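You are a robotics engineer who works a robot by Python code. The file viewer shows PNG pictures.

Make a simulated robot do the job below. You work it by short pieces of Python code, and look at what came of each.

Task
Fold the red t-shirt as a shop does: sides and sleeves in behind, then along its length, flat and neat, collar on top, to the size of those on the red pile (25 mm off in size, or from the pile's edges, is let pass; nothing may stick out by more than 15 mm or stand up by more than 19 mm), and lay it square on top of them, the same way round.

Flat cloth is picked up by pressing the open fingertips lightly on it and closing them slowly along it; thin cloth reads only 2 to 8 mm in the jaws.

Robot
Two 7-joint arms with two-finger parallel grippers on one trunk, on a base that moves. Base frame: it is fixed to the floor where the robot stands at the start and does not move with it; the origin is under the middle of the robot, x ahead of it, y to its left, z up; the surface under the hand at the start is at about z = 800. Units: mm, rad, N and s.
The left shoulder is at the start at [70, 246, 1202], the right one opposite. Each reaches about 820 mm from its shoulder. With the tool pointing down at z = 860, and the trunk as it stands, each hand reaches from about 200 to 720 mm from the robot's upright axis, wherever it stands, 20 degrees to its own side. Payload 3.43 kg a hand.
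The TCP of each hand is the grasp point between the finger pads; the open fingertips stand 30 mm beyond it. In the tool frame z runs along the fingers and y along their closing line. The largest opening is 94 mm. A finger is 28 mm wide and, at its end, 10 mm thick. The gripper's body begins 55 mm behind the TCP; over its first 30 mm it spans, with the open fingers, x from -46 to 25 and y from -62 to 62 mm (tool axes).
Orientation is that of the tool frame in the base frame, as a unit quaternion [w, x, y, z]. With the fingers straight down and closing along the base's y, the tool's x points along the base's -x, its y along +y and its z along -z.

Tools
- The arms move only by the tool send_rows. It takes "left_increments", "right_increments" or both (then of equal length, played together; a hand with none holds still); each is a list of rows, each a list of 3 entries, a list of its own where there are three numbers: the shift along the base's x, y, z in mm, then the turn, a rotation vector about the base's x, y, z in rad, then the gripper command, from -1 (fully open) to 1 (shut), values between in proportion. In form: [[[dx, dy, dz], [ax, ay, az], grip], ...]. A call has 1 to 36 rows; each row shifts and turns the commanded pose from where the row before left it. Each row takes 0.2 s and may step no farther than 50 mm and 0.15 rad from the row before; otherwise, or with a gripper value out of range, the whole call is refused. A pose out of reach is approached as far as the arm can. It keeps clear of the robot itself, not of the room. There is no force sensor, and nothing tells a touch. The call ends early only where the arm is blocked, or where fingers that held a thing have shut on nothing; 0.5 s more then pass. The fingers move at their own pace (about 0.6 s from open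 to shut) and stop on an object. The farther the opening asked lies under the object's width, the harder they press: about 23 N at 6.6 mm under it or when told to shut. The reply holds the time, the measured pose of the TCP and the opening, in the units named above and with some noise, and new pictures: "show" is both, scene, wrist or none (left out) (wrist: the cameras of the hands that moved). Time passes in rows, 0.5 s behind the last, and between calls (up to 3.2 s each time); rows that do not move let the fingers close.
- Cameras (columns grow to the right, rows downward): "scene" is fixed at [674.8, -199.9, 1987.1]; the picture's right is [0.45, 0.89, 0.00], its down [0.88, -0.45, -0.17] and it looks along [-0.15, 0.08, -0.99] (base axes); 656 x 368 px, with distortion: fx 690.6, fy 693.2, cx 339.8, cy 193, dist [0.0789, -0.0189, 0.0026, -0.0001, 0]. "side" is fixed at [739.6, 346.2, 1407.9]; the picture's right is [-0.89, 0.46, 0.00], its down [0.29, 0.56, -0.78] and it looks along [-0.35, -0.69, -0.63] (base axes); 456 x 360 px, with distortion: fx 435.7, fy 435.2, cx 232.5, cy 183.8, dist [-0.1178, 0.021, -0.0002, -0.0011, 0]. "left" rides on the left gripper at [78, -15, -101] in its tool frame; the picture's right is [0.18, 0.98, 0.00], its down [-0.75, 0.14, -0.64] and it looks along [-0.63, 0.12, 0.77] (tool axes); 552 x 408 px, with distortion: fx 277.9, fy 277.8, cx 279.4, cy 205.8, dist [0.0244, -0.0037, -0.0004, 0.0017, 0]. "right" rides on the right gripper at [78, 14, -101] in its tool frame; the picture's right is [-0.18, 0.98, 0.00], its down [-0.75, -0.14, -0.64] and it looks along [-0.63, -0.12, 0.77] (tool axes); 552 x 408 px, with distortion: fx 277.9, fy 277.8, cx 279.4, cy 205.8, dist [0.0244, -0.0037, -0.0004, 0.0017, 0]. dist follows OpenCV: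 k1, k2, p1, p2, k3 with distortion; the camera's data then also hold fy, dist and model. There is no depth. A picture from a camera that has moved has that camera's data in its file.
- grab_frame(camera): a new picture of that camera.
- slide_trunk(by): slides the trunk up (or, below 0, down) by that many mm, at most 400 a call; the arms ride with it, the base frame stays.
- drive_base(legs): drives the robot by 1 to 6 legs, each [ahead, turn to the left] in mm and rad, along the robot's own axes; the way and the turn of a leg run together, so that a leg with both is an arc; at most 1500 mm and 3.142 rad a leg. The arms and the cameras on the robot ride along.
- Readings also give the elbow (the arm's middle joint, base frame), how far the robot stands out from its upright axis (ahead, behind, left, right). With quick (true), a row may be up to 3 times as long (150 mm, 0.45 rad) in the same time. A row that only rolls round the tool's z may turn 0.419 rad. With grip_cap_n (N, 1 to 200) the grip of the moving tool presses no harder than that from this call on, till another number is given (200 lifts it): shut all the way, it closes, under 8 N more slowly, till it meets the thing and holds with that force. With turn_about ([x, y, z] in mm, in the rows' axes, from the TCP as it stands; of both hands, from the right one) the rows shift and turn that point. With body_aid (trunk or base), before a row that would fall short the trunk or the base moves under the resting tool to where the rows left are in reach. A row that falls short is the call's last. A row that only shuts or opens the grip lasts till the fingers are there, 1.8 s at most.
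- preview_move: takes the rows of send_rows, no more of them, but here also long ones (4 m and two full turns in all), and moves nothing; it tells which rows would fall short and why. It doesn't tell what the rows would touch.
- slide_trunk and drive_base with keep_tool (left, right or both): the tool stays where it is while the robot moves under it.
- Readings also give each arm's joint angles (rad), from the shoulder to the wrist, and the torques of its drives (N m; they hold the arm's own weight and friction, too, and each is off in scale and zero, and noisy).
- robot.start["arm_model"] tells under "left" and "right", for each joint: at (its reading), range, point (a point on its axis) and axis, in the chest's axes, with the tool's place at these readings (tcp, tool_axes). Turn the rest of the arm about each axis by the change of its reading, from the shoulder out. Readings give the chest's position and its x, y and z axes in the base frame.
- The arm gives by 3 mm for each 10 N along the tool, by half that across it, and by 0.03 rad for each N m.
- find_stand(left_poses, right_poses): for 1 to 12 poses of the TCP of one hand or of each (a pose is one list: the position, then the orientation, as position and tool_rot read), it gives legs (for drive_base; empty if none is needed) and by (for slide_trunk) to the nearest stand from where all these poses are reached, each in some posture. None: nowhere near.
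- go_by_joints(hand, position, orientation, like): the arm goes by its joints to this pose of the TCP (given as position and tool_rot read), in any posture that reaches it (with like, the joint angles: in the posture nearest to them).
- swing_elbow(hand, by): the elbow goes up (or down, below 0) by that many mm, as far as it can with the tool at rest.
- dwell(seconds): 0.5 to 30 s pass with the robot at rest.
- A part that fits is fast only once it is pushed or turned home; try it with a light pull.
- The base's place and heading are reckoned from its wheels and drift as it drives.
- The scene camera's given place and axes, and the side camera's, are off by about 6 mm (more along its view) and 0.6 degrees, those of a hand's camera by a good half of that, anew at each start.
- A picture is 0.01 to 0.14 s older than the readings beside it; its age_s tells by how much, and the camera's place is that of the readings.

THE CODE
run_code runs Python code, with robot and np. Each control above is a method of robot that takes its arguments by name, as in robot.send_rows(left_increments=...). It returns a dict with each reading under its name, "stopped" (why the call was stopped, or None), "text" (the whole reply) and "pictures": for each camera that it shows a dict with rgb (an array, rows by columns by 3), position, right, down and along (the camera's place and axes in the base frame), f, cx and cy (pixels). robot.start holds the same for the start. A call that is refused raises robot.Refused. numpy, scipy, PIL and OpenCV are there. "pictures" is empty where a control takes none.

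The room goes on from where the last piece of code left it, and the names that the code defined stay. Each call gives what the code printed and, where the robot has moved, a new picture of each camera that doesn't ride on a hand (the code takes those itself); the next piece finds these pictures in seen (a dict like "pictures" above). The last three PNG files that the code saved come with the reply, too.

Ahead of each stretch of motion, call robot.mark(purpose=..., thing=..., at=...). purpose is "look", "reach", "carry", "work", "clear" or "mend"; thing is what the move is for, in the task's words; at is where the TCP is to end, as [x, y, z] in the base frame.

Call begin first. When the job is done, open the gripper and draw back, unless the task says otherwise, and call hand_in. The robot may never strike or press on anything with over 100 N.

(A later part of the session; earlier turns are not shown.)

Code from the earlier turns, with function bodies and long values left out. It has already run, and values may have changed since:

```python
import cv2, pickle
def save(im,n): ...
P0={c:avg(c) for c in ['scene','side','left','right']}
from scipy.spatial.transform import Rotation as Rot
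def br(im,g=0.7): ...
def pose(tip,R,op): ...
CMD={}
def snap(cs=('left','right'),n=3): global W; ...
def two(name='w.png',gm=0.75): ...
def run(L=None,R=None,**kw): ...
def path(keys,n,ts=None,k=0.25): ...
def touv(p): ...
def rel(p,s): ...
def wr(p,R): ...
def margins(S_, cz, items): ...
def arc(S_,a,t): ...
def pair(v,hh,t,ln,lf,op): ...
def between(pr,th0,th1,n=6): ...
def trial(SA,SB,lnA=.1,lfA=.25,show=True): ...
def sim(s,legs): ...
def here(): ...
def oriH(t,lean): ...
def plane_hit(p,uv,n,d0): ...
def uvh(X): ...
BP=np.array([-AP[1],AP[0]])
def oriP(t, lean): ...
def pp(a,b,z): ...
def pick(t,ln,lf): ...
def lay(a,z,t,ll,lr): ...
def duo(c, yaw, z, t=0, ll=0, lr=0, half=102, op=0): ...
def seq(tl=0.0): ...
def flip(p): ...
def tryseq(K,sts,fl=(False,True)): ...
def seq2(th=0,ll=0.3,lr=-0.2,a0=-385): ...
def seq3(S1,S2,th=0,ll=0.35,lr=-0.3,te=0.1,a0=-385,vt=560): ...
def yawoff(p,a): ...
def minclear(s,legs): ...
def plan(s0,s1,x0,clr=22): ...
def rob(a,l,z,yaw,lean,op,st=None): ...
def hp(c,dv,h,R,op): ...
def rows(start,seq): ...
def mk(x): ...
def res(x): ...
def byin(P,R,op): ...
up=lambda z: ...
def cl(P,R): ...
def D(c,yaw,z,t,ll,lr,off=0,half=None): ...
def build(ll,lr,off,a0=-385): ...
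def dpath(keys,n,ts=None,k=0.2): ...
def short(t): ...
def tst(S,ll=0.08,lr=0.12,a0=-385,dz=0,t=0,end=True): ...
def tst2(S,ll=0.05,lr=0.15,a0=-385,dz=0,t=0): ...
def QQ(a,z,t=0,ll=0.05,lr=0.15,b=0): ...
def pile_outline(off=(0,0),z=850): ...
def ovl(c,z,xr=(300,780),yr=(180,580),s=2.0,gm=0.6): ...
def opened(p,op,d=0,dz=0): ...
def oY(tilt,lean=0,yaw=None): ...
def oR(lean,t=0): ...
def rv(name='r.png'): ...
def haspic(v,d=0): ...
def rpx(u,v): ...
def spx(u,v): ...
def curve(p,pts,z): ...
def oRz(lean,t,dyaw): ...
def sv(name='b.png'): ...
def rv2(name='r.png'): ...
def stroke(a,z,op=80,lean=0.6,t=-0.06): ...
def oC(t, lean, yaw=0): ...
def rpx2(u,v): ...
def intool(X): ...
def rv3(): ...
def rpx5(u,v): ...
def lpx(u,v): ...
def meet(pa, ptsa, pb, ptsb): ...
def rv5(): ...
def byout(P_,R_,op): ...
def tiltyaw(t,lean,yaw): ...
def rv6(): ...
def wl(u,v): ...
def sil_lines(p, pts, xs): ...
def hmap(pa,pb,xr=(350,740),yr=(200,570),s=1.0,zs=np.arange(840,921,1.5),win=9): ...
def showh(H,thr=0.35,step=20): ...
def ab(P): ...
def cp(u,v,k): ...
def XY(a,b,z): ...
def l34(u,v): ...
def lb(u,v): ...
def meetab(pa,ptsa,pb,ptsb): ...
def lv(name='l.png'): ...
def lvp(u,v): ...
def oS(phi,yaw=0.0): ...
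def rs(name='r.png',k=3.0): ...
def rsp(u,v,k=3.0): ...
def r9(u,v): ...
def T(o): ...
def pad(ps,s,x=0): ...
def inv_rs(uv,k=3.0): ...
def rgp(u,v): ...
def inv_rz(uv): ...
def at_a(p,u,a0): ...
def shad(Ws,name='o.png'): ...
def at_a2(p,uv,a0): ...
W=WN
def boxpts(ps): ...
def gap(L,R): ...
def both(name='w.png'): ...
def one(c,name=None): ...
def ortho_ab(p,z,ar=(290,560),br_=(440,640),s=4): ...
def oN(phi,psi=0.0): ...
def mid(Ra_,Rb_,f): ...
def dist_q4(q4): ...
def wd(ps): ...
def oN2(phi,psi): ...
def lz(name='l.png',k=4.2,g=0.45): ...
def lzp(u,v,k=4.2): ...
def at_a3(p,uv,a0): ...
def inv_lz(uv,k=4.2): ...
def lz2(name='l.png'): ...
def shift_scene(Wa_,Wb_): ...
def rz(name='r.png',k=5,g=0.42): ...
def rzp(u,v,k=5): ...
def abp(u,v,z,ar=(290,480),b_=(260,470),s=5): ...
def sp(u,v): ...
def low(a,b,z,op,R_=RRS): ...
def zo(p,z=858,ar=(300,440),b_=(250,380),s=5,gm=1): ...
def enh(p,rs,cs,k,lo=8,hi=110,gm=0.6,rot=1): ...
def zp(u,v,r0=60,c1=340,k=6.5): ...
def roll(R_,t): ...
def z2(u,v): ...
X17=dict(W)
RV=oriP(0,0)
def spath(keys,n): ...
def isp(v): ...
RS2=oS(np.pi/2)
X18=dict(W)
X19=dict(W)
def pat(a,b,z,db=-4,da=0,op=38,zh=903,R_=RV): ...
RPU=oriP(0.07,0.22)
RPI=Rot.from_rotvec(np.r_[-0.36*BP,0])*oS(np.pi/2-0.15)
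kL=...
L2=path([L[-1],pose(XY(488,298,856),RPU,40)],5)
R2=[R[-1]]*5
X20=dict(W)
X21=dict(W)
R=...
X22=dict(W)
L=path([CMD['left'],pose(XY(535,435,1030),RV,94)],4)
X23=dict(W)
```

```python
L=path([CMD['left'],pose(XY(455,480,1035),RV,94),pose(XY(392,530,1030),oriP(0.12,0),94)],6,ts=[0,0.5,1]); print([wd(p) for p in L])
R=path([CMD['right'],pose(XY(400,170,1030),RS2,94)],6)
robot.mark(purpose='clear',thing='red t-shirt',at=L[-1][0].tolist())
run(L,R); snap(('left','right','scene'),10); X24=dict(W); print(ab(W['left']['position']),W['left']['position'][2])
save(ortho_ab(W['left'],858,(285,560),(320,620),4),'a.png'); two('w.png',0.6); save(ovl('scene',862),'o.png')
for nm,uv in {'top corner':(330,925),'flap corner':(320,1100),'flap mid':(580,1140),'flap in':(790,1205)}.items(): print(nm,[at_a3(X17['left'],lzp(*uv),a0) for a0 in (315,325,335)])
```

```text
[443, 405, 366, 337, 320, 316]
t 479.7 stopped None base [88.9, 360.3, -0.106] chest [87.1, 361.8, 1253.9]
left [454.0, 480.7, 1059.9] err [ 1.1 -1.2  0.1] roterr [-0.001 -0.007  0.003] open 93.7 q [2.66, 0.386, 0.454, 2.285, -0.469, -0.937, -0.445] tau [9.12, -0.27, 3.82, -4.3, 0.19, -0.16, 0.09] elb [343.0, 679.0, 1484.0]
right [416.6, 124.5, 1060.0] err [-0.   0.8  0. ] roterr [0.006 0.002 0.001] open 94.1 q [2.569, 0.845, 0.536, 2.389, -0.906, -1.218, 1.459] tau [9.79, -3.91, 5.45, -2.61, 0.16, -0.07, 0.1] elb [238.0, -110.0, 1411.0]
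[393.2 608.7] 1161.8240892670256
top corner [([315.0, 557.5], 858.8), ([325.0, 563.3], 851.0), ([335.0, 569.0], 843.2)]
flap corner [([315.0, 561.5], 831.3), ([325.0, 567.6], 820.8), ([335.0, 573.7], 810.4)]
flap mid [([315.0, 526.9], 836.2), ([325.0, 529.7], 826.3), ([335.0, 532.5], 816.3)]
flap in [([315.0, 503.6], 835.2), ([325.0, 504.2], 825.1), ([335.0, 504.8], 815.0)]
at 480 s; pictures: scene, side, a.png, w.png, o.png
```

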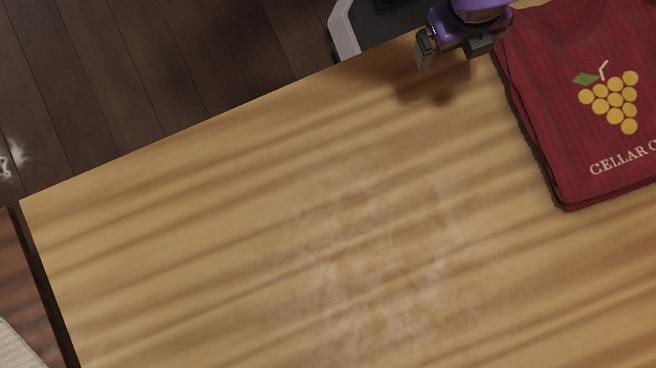

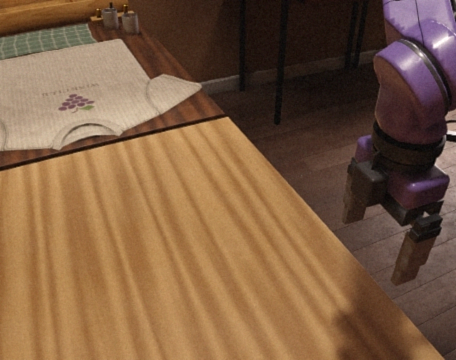

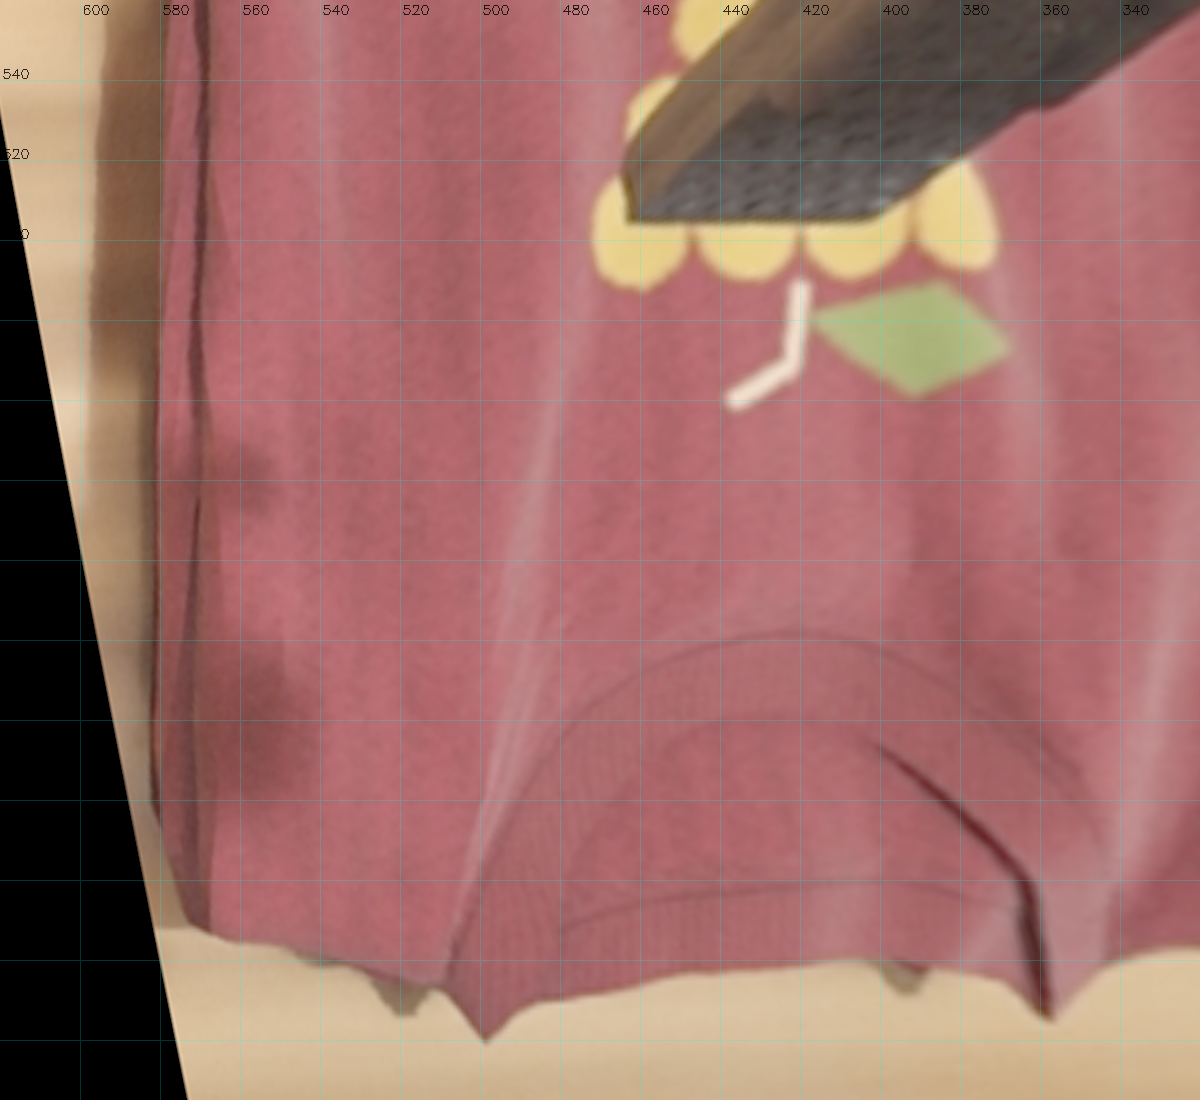

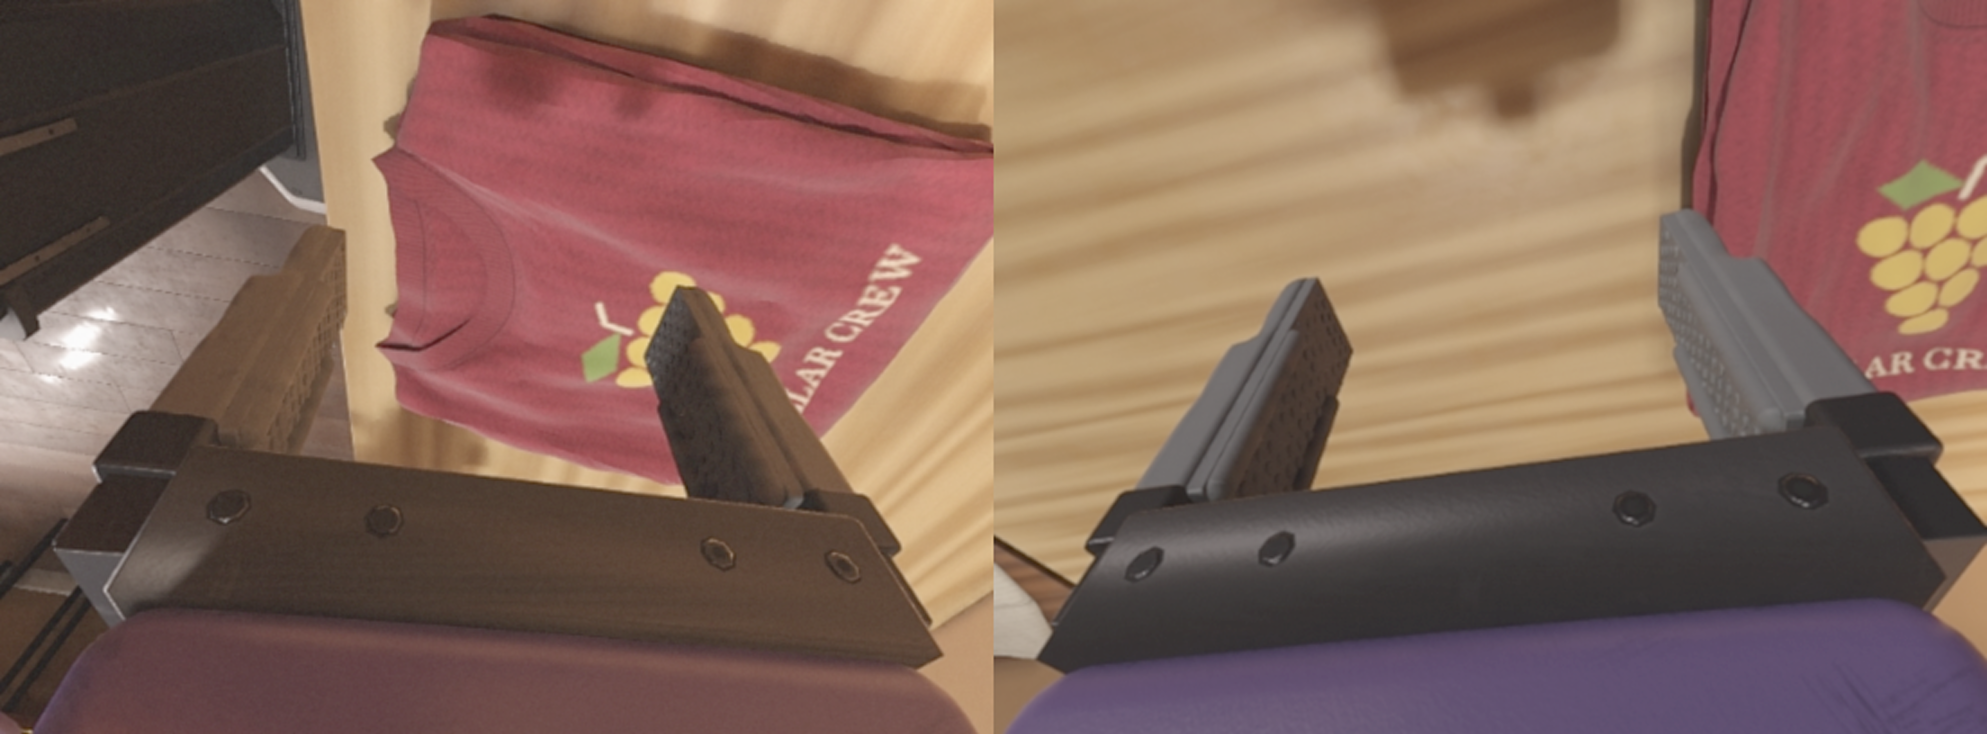

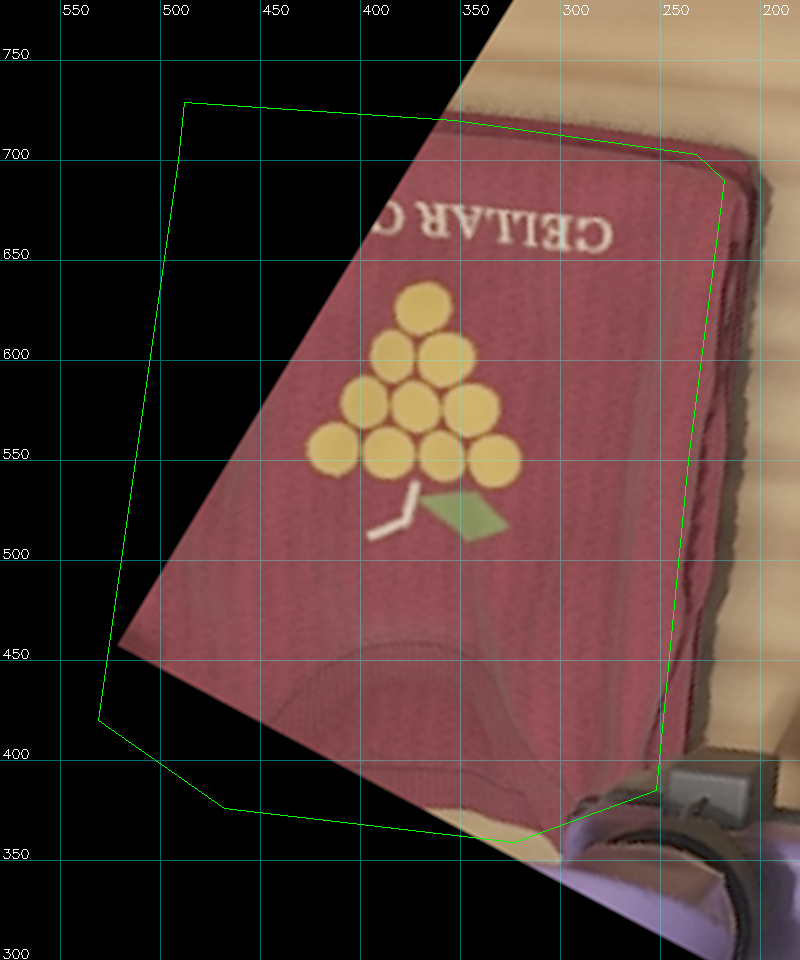

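```python
L=path([CMD['left'],pose(XY(405,610,1040),oriP(0.1,0),94),pose(XY(420,690,1045),oriP(0.05,0),94)],5,ts=[0,0.5,1]); print([wd(p) for p in L])
robot.mark(purpose='clear',thing='red t-shirt',at=L[-1][0].tolist())
run(L); snap(('left','right','scene','side'),10); X25=dict(W); print(shift_scene(X23,W))
two('w.png',0.6)
save(cv2.resize(np.hstack([P0['scene']['rgb'],W['scene']['rgb']]),None,fx=1.5,fy=1.5,interpolation=cv2.INTER_CUBIC),'s.png')
showh(hmap(X24['left'],X25['left']))
```

```text
[313, 311, 314, 321, 325]
t 481.3 stopped None base [88.9, 360.3, -0.106] chest [86.9, 361.7, 1253.7]
left [497.9, 636.7, 1075.5] err [ 1.2 -1.3  0.5] roterr [ 0.    -0.002  0.006] open 93.7 q [2.944, 0.719, -0.019, 2.248, -0.639, -1.096, -0.75] tau [8.22, -6.37, 4.85, -4.13, -0.03, -0.03, 0.1] elb [276.0, 781.0, 1461.0]
right [416.5, 124.4, 1060.0] err [-0.1  0.7  0. ] roterr [0.004 0.002 0.001] open 94.1 q [2.569, 0.845, 0.536, 2.389, -0.906, -1.22, 1.461] tau [9.12, -3.98, 5.36, -2.15, 0.05, 0.0, 0.05] elb [238.0, -110.0, 1411.0]
[(-0.10000000149011612, 0.20000000298023224), (-0.0, 0.0), None, (0.0, 0.0), (0.0, 0.0)]
   x 550 530 510 490 470 450 430 410 390 370 350 330 310 290 270 250 230 210
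 720   .   .   .   .   .   .  76   .  40   .   .   .   .   .   .   .   .   .
 700   .   .   .   .   .   .   .   .  89   .   .   .   .   .   .   .   .   .
 680   .   .   .   .  85  91   .   .   .  86   .   .   .   .   .   .   .   .
 660  40   .   .   .   .   .   . 112   .   .  67   .   .   .   .   .   .  76
 640   .   . 104   .   .   .   .   .  73  70  68   .   .  40   .   .   .   .
 620   .   .   .   .   .  76  79  77  76  74   .   .   .  46  49   .   .   .
 600   .  68  67  77  74  76  80  76  73   .  82  79   .   .   .   .  59   .
 580   . 104  68  80  74  74  80  79  95   .   .   .   .   .   .   .   .  71
 560   . 104  68  79  74  77  41   .   .   .   .   .   .   .   .   .   .   .
 540   .  58  68  79  76  79  80  76  74  73  73  67  56   .   .   .   .   .
 520   .  53  76  77  77  80  79  76  74   .   .   .   .   .   .   .   .  98
 500   .   . 118  76  79  49  76  74  74  71  68  41  40  40   .   .   . 109
 480   .  85  76  74  79  77  71  71  73  70  67   .  41   .   .   .   .   .
 460   .   .  76  73  73  74  64  64  68  67  64  59   .   .   .   .   .   .
 440   .  74   .  70  70  67  59  58  58  58  59  58   .   .   .   .   .   .
 420   . 110  68  68  67  64  56  52  52  52  58  52   .   .   .   .   .   .
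 400   .   .  64  62  62  61  56  53  55  55  55  58  56   .   . 112   .   .
 380   .   .   .  59  59  61  58  56  58  55  55  58   .   .   .   .  41   .
 360   .   .   .   .   .   .   .   .   .   .  53  50   .   .   .   .   .   .
at 481 s; pictures: scene, side, w.png, s.png
```

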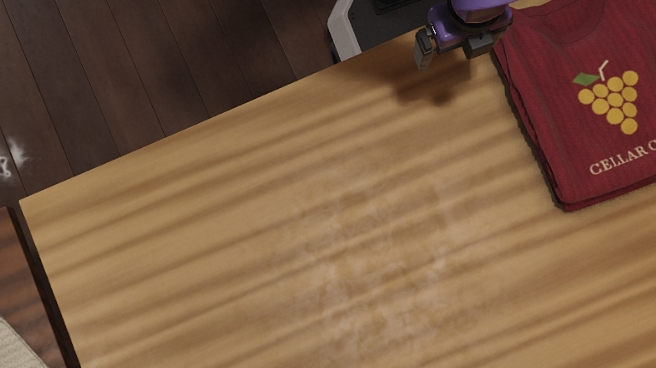

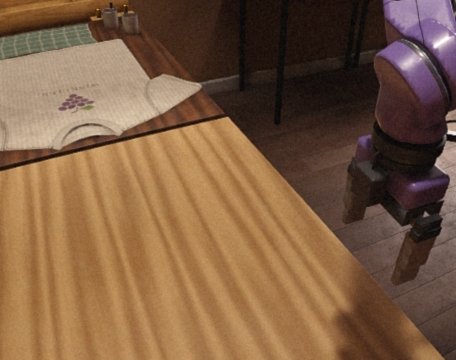

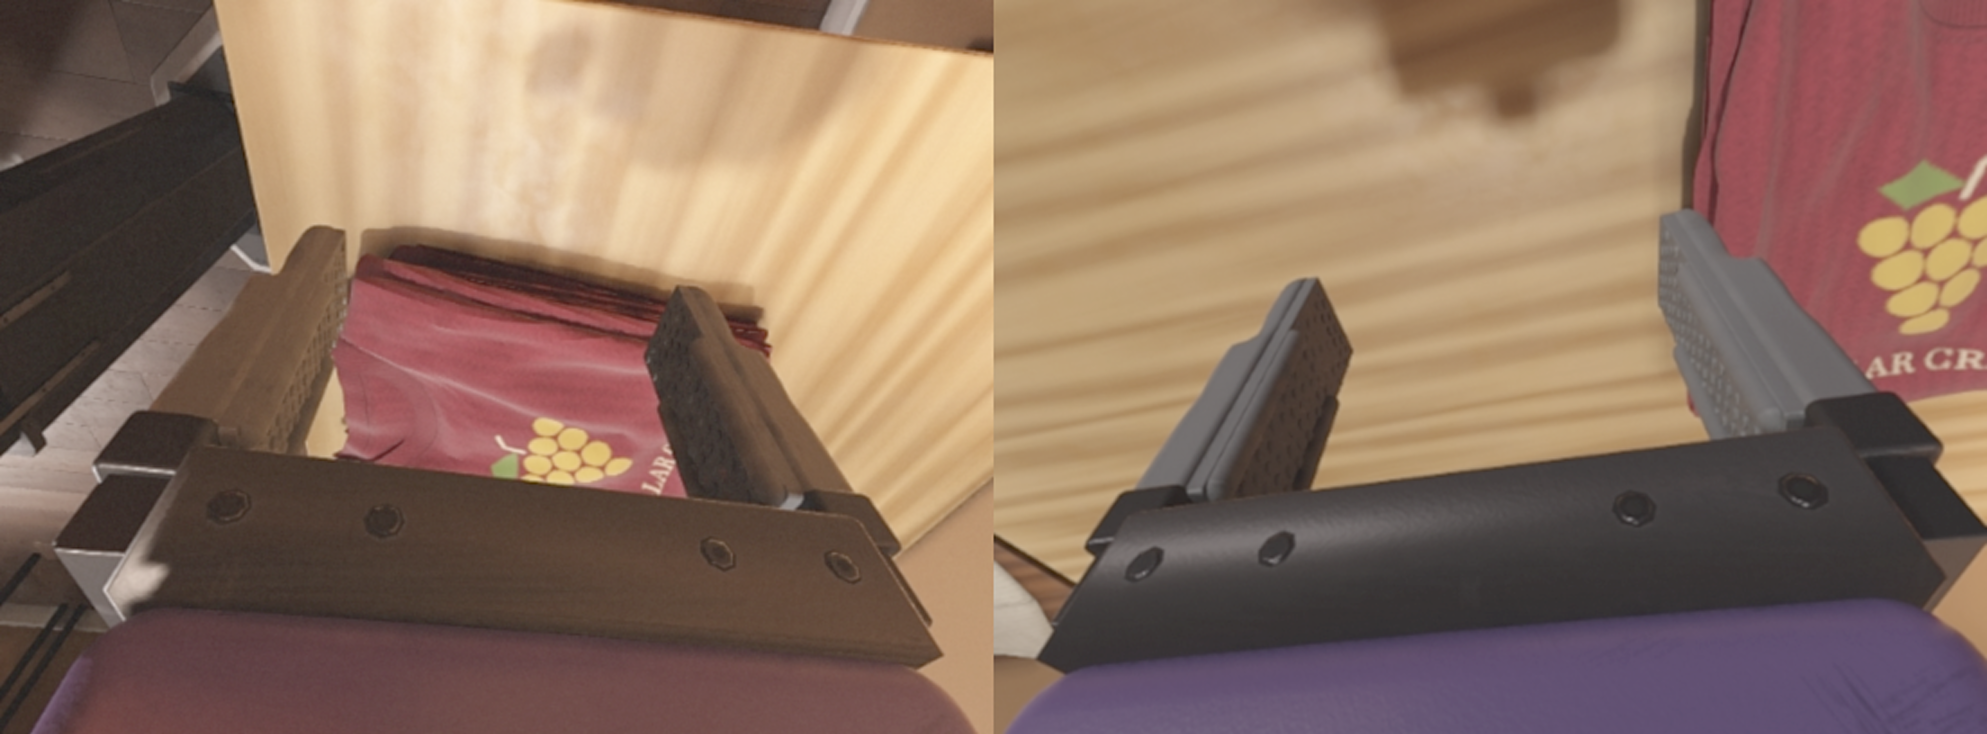

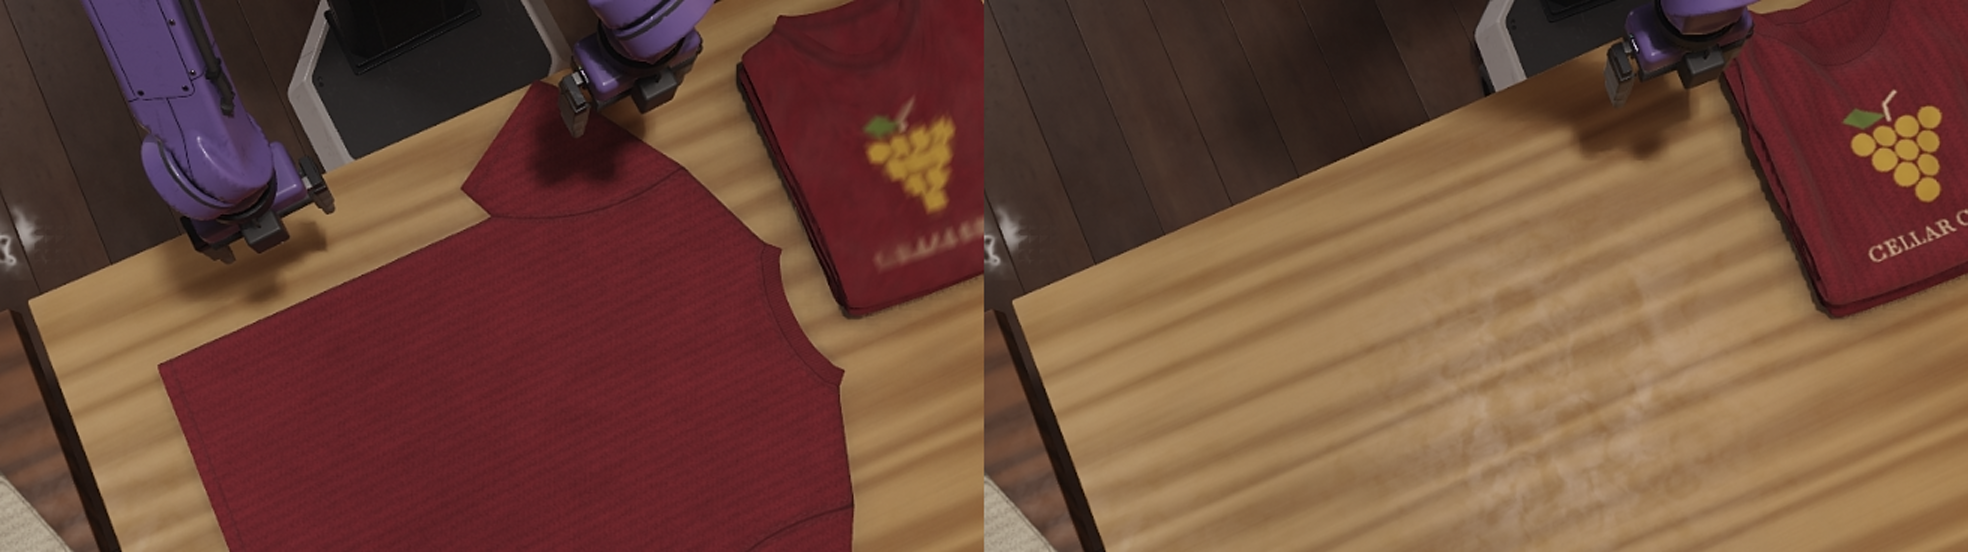

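Request:
hand_in()

```text
Handed in.
```

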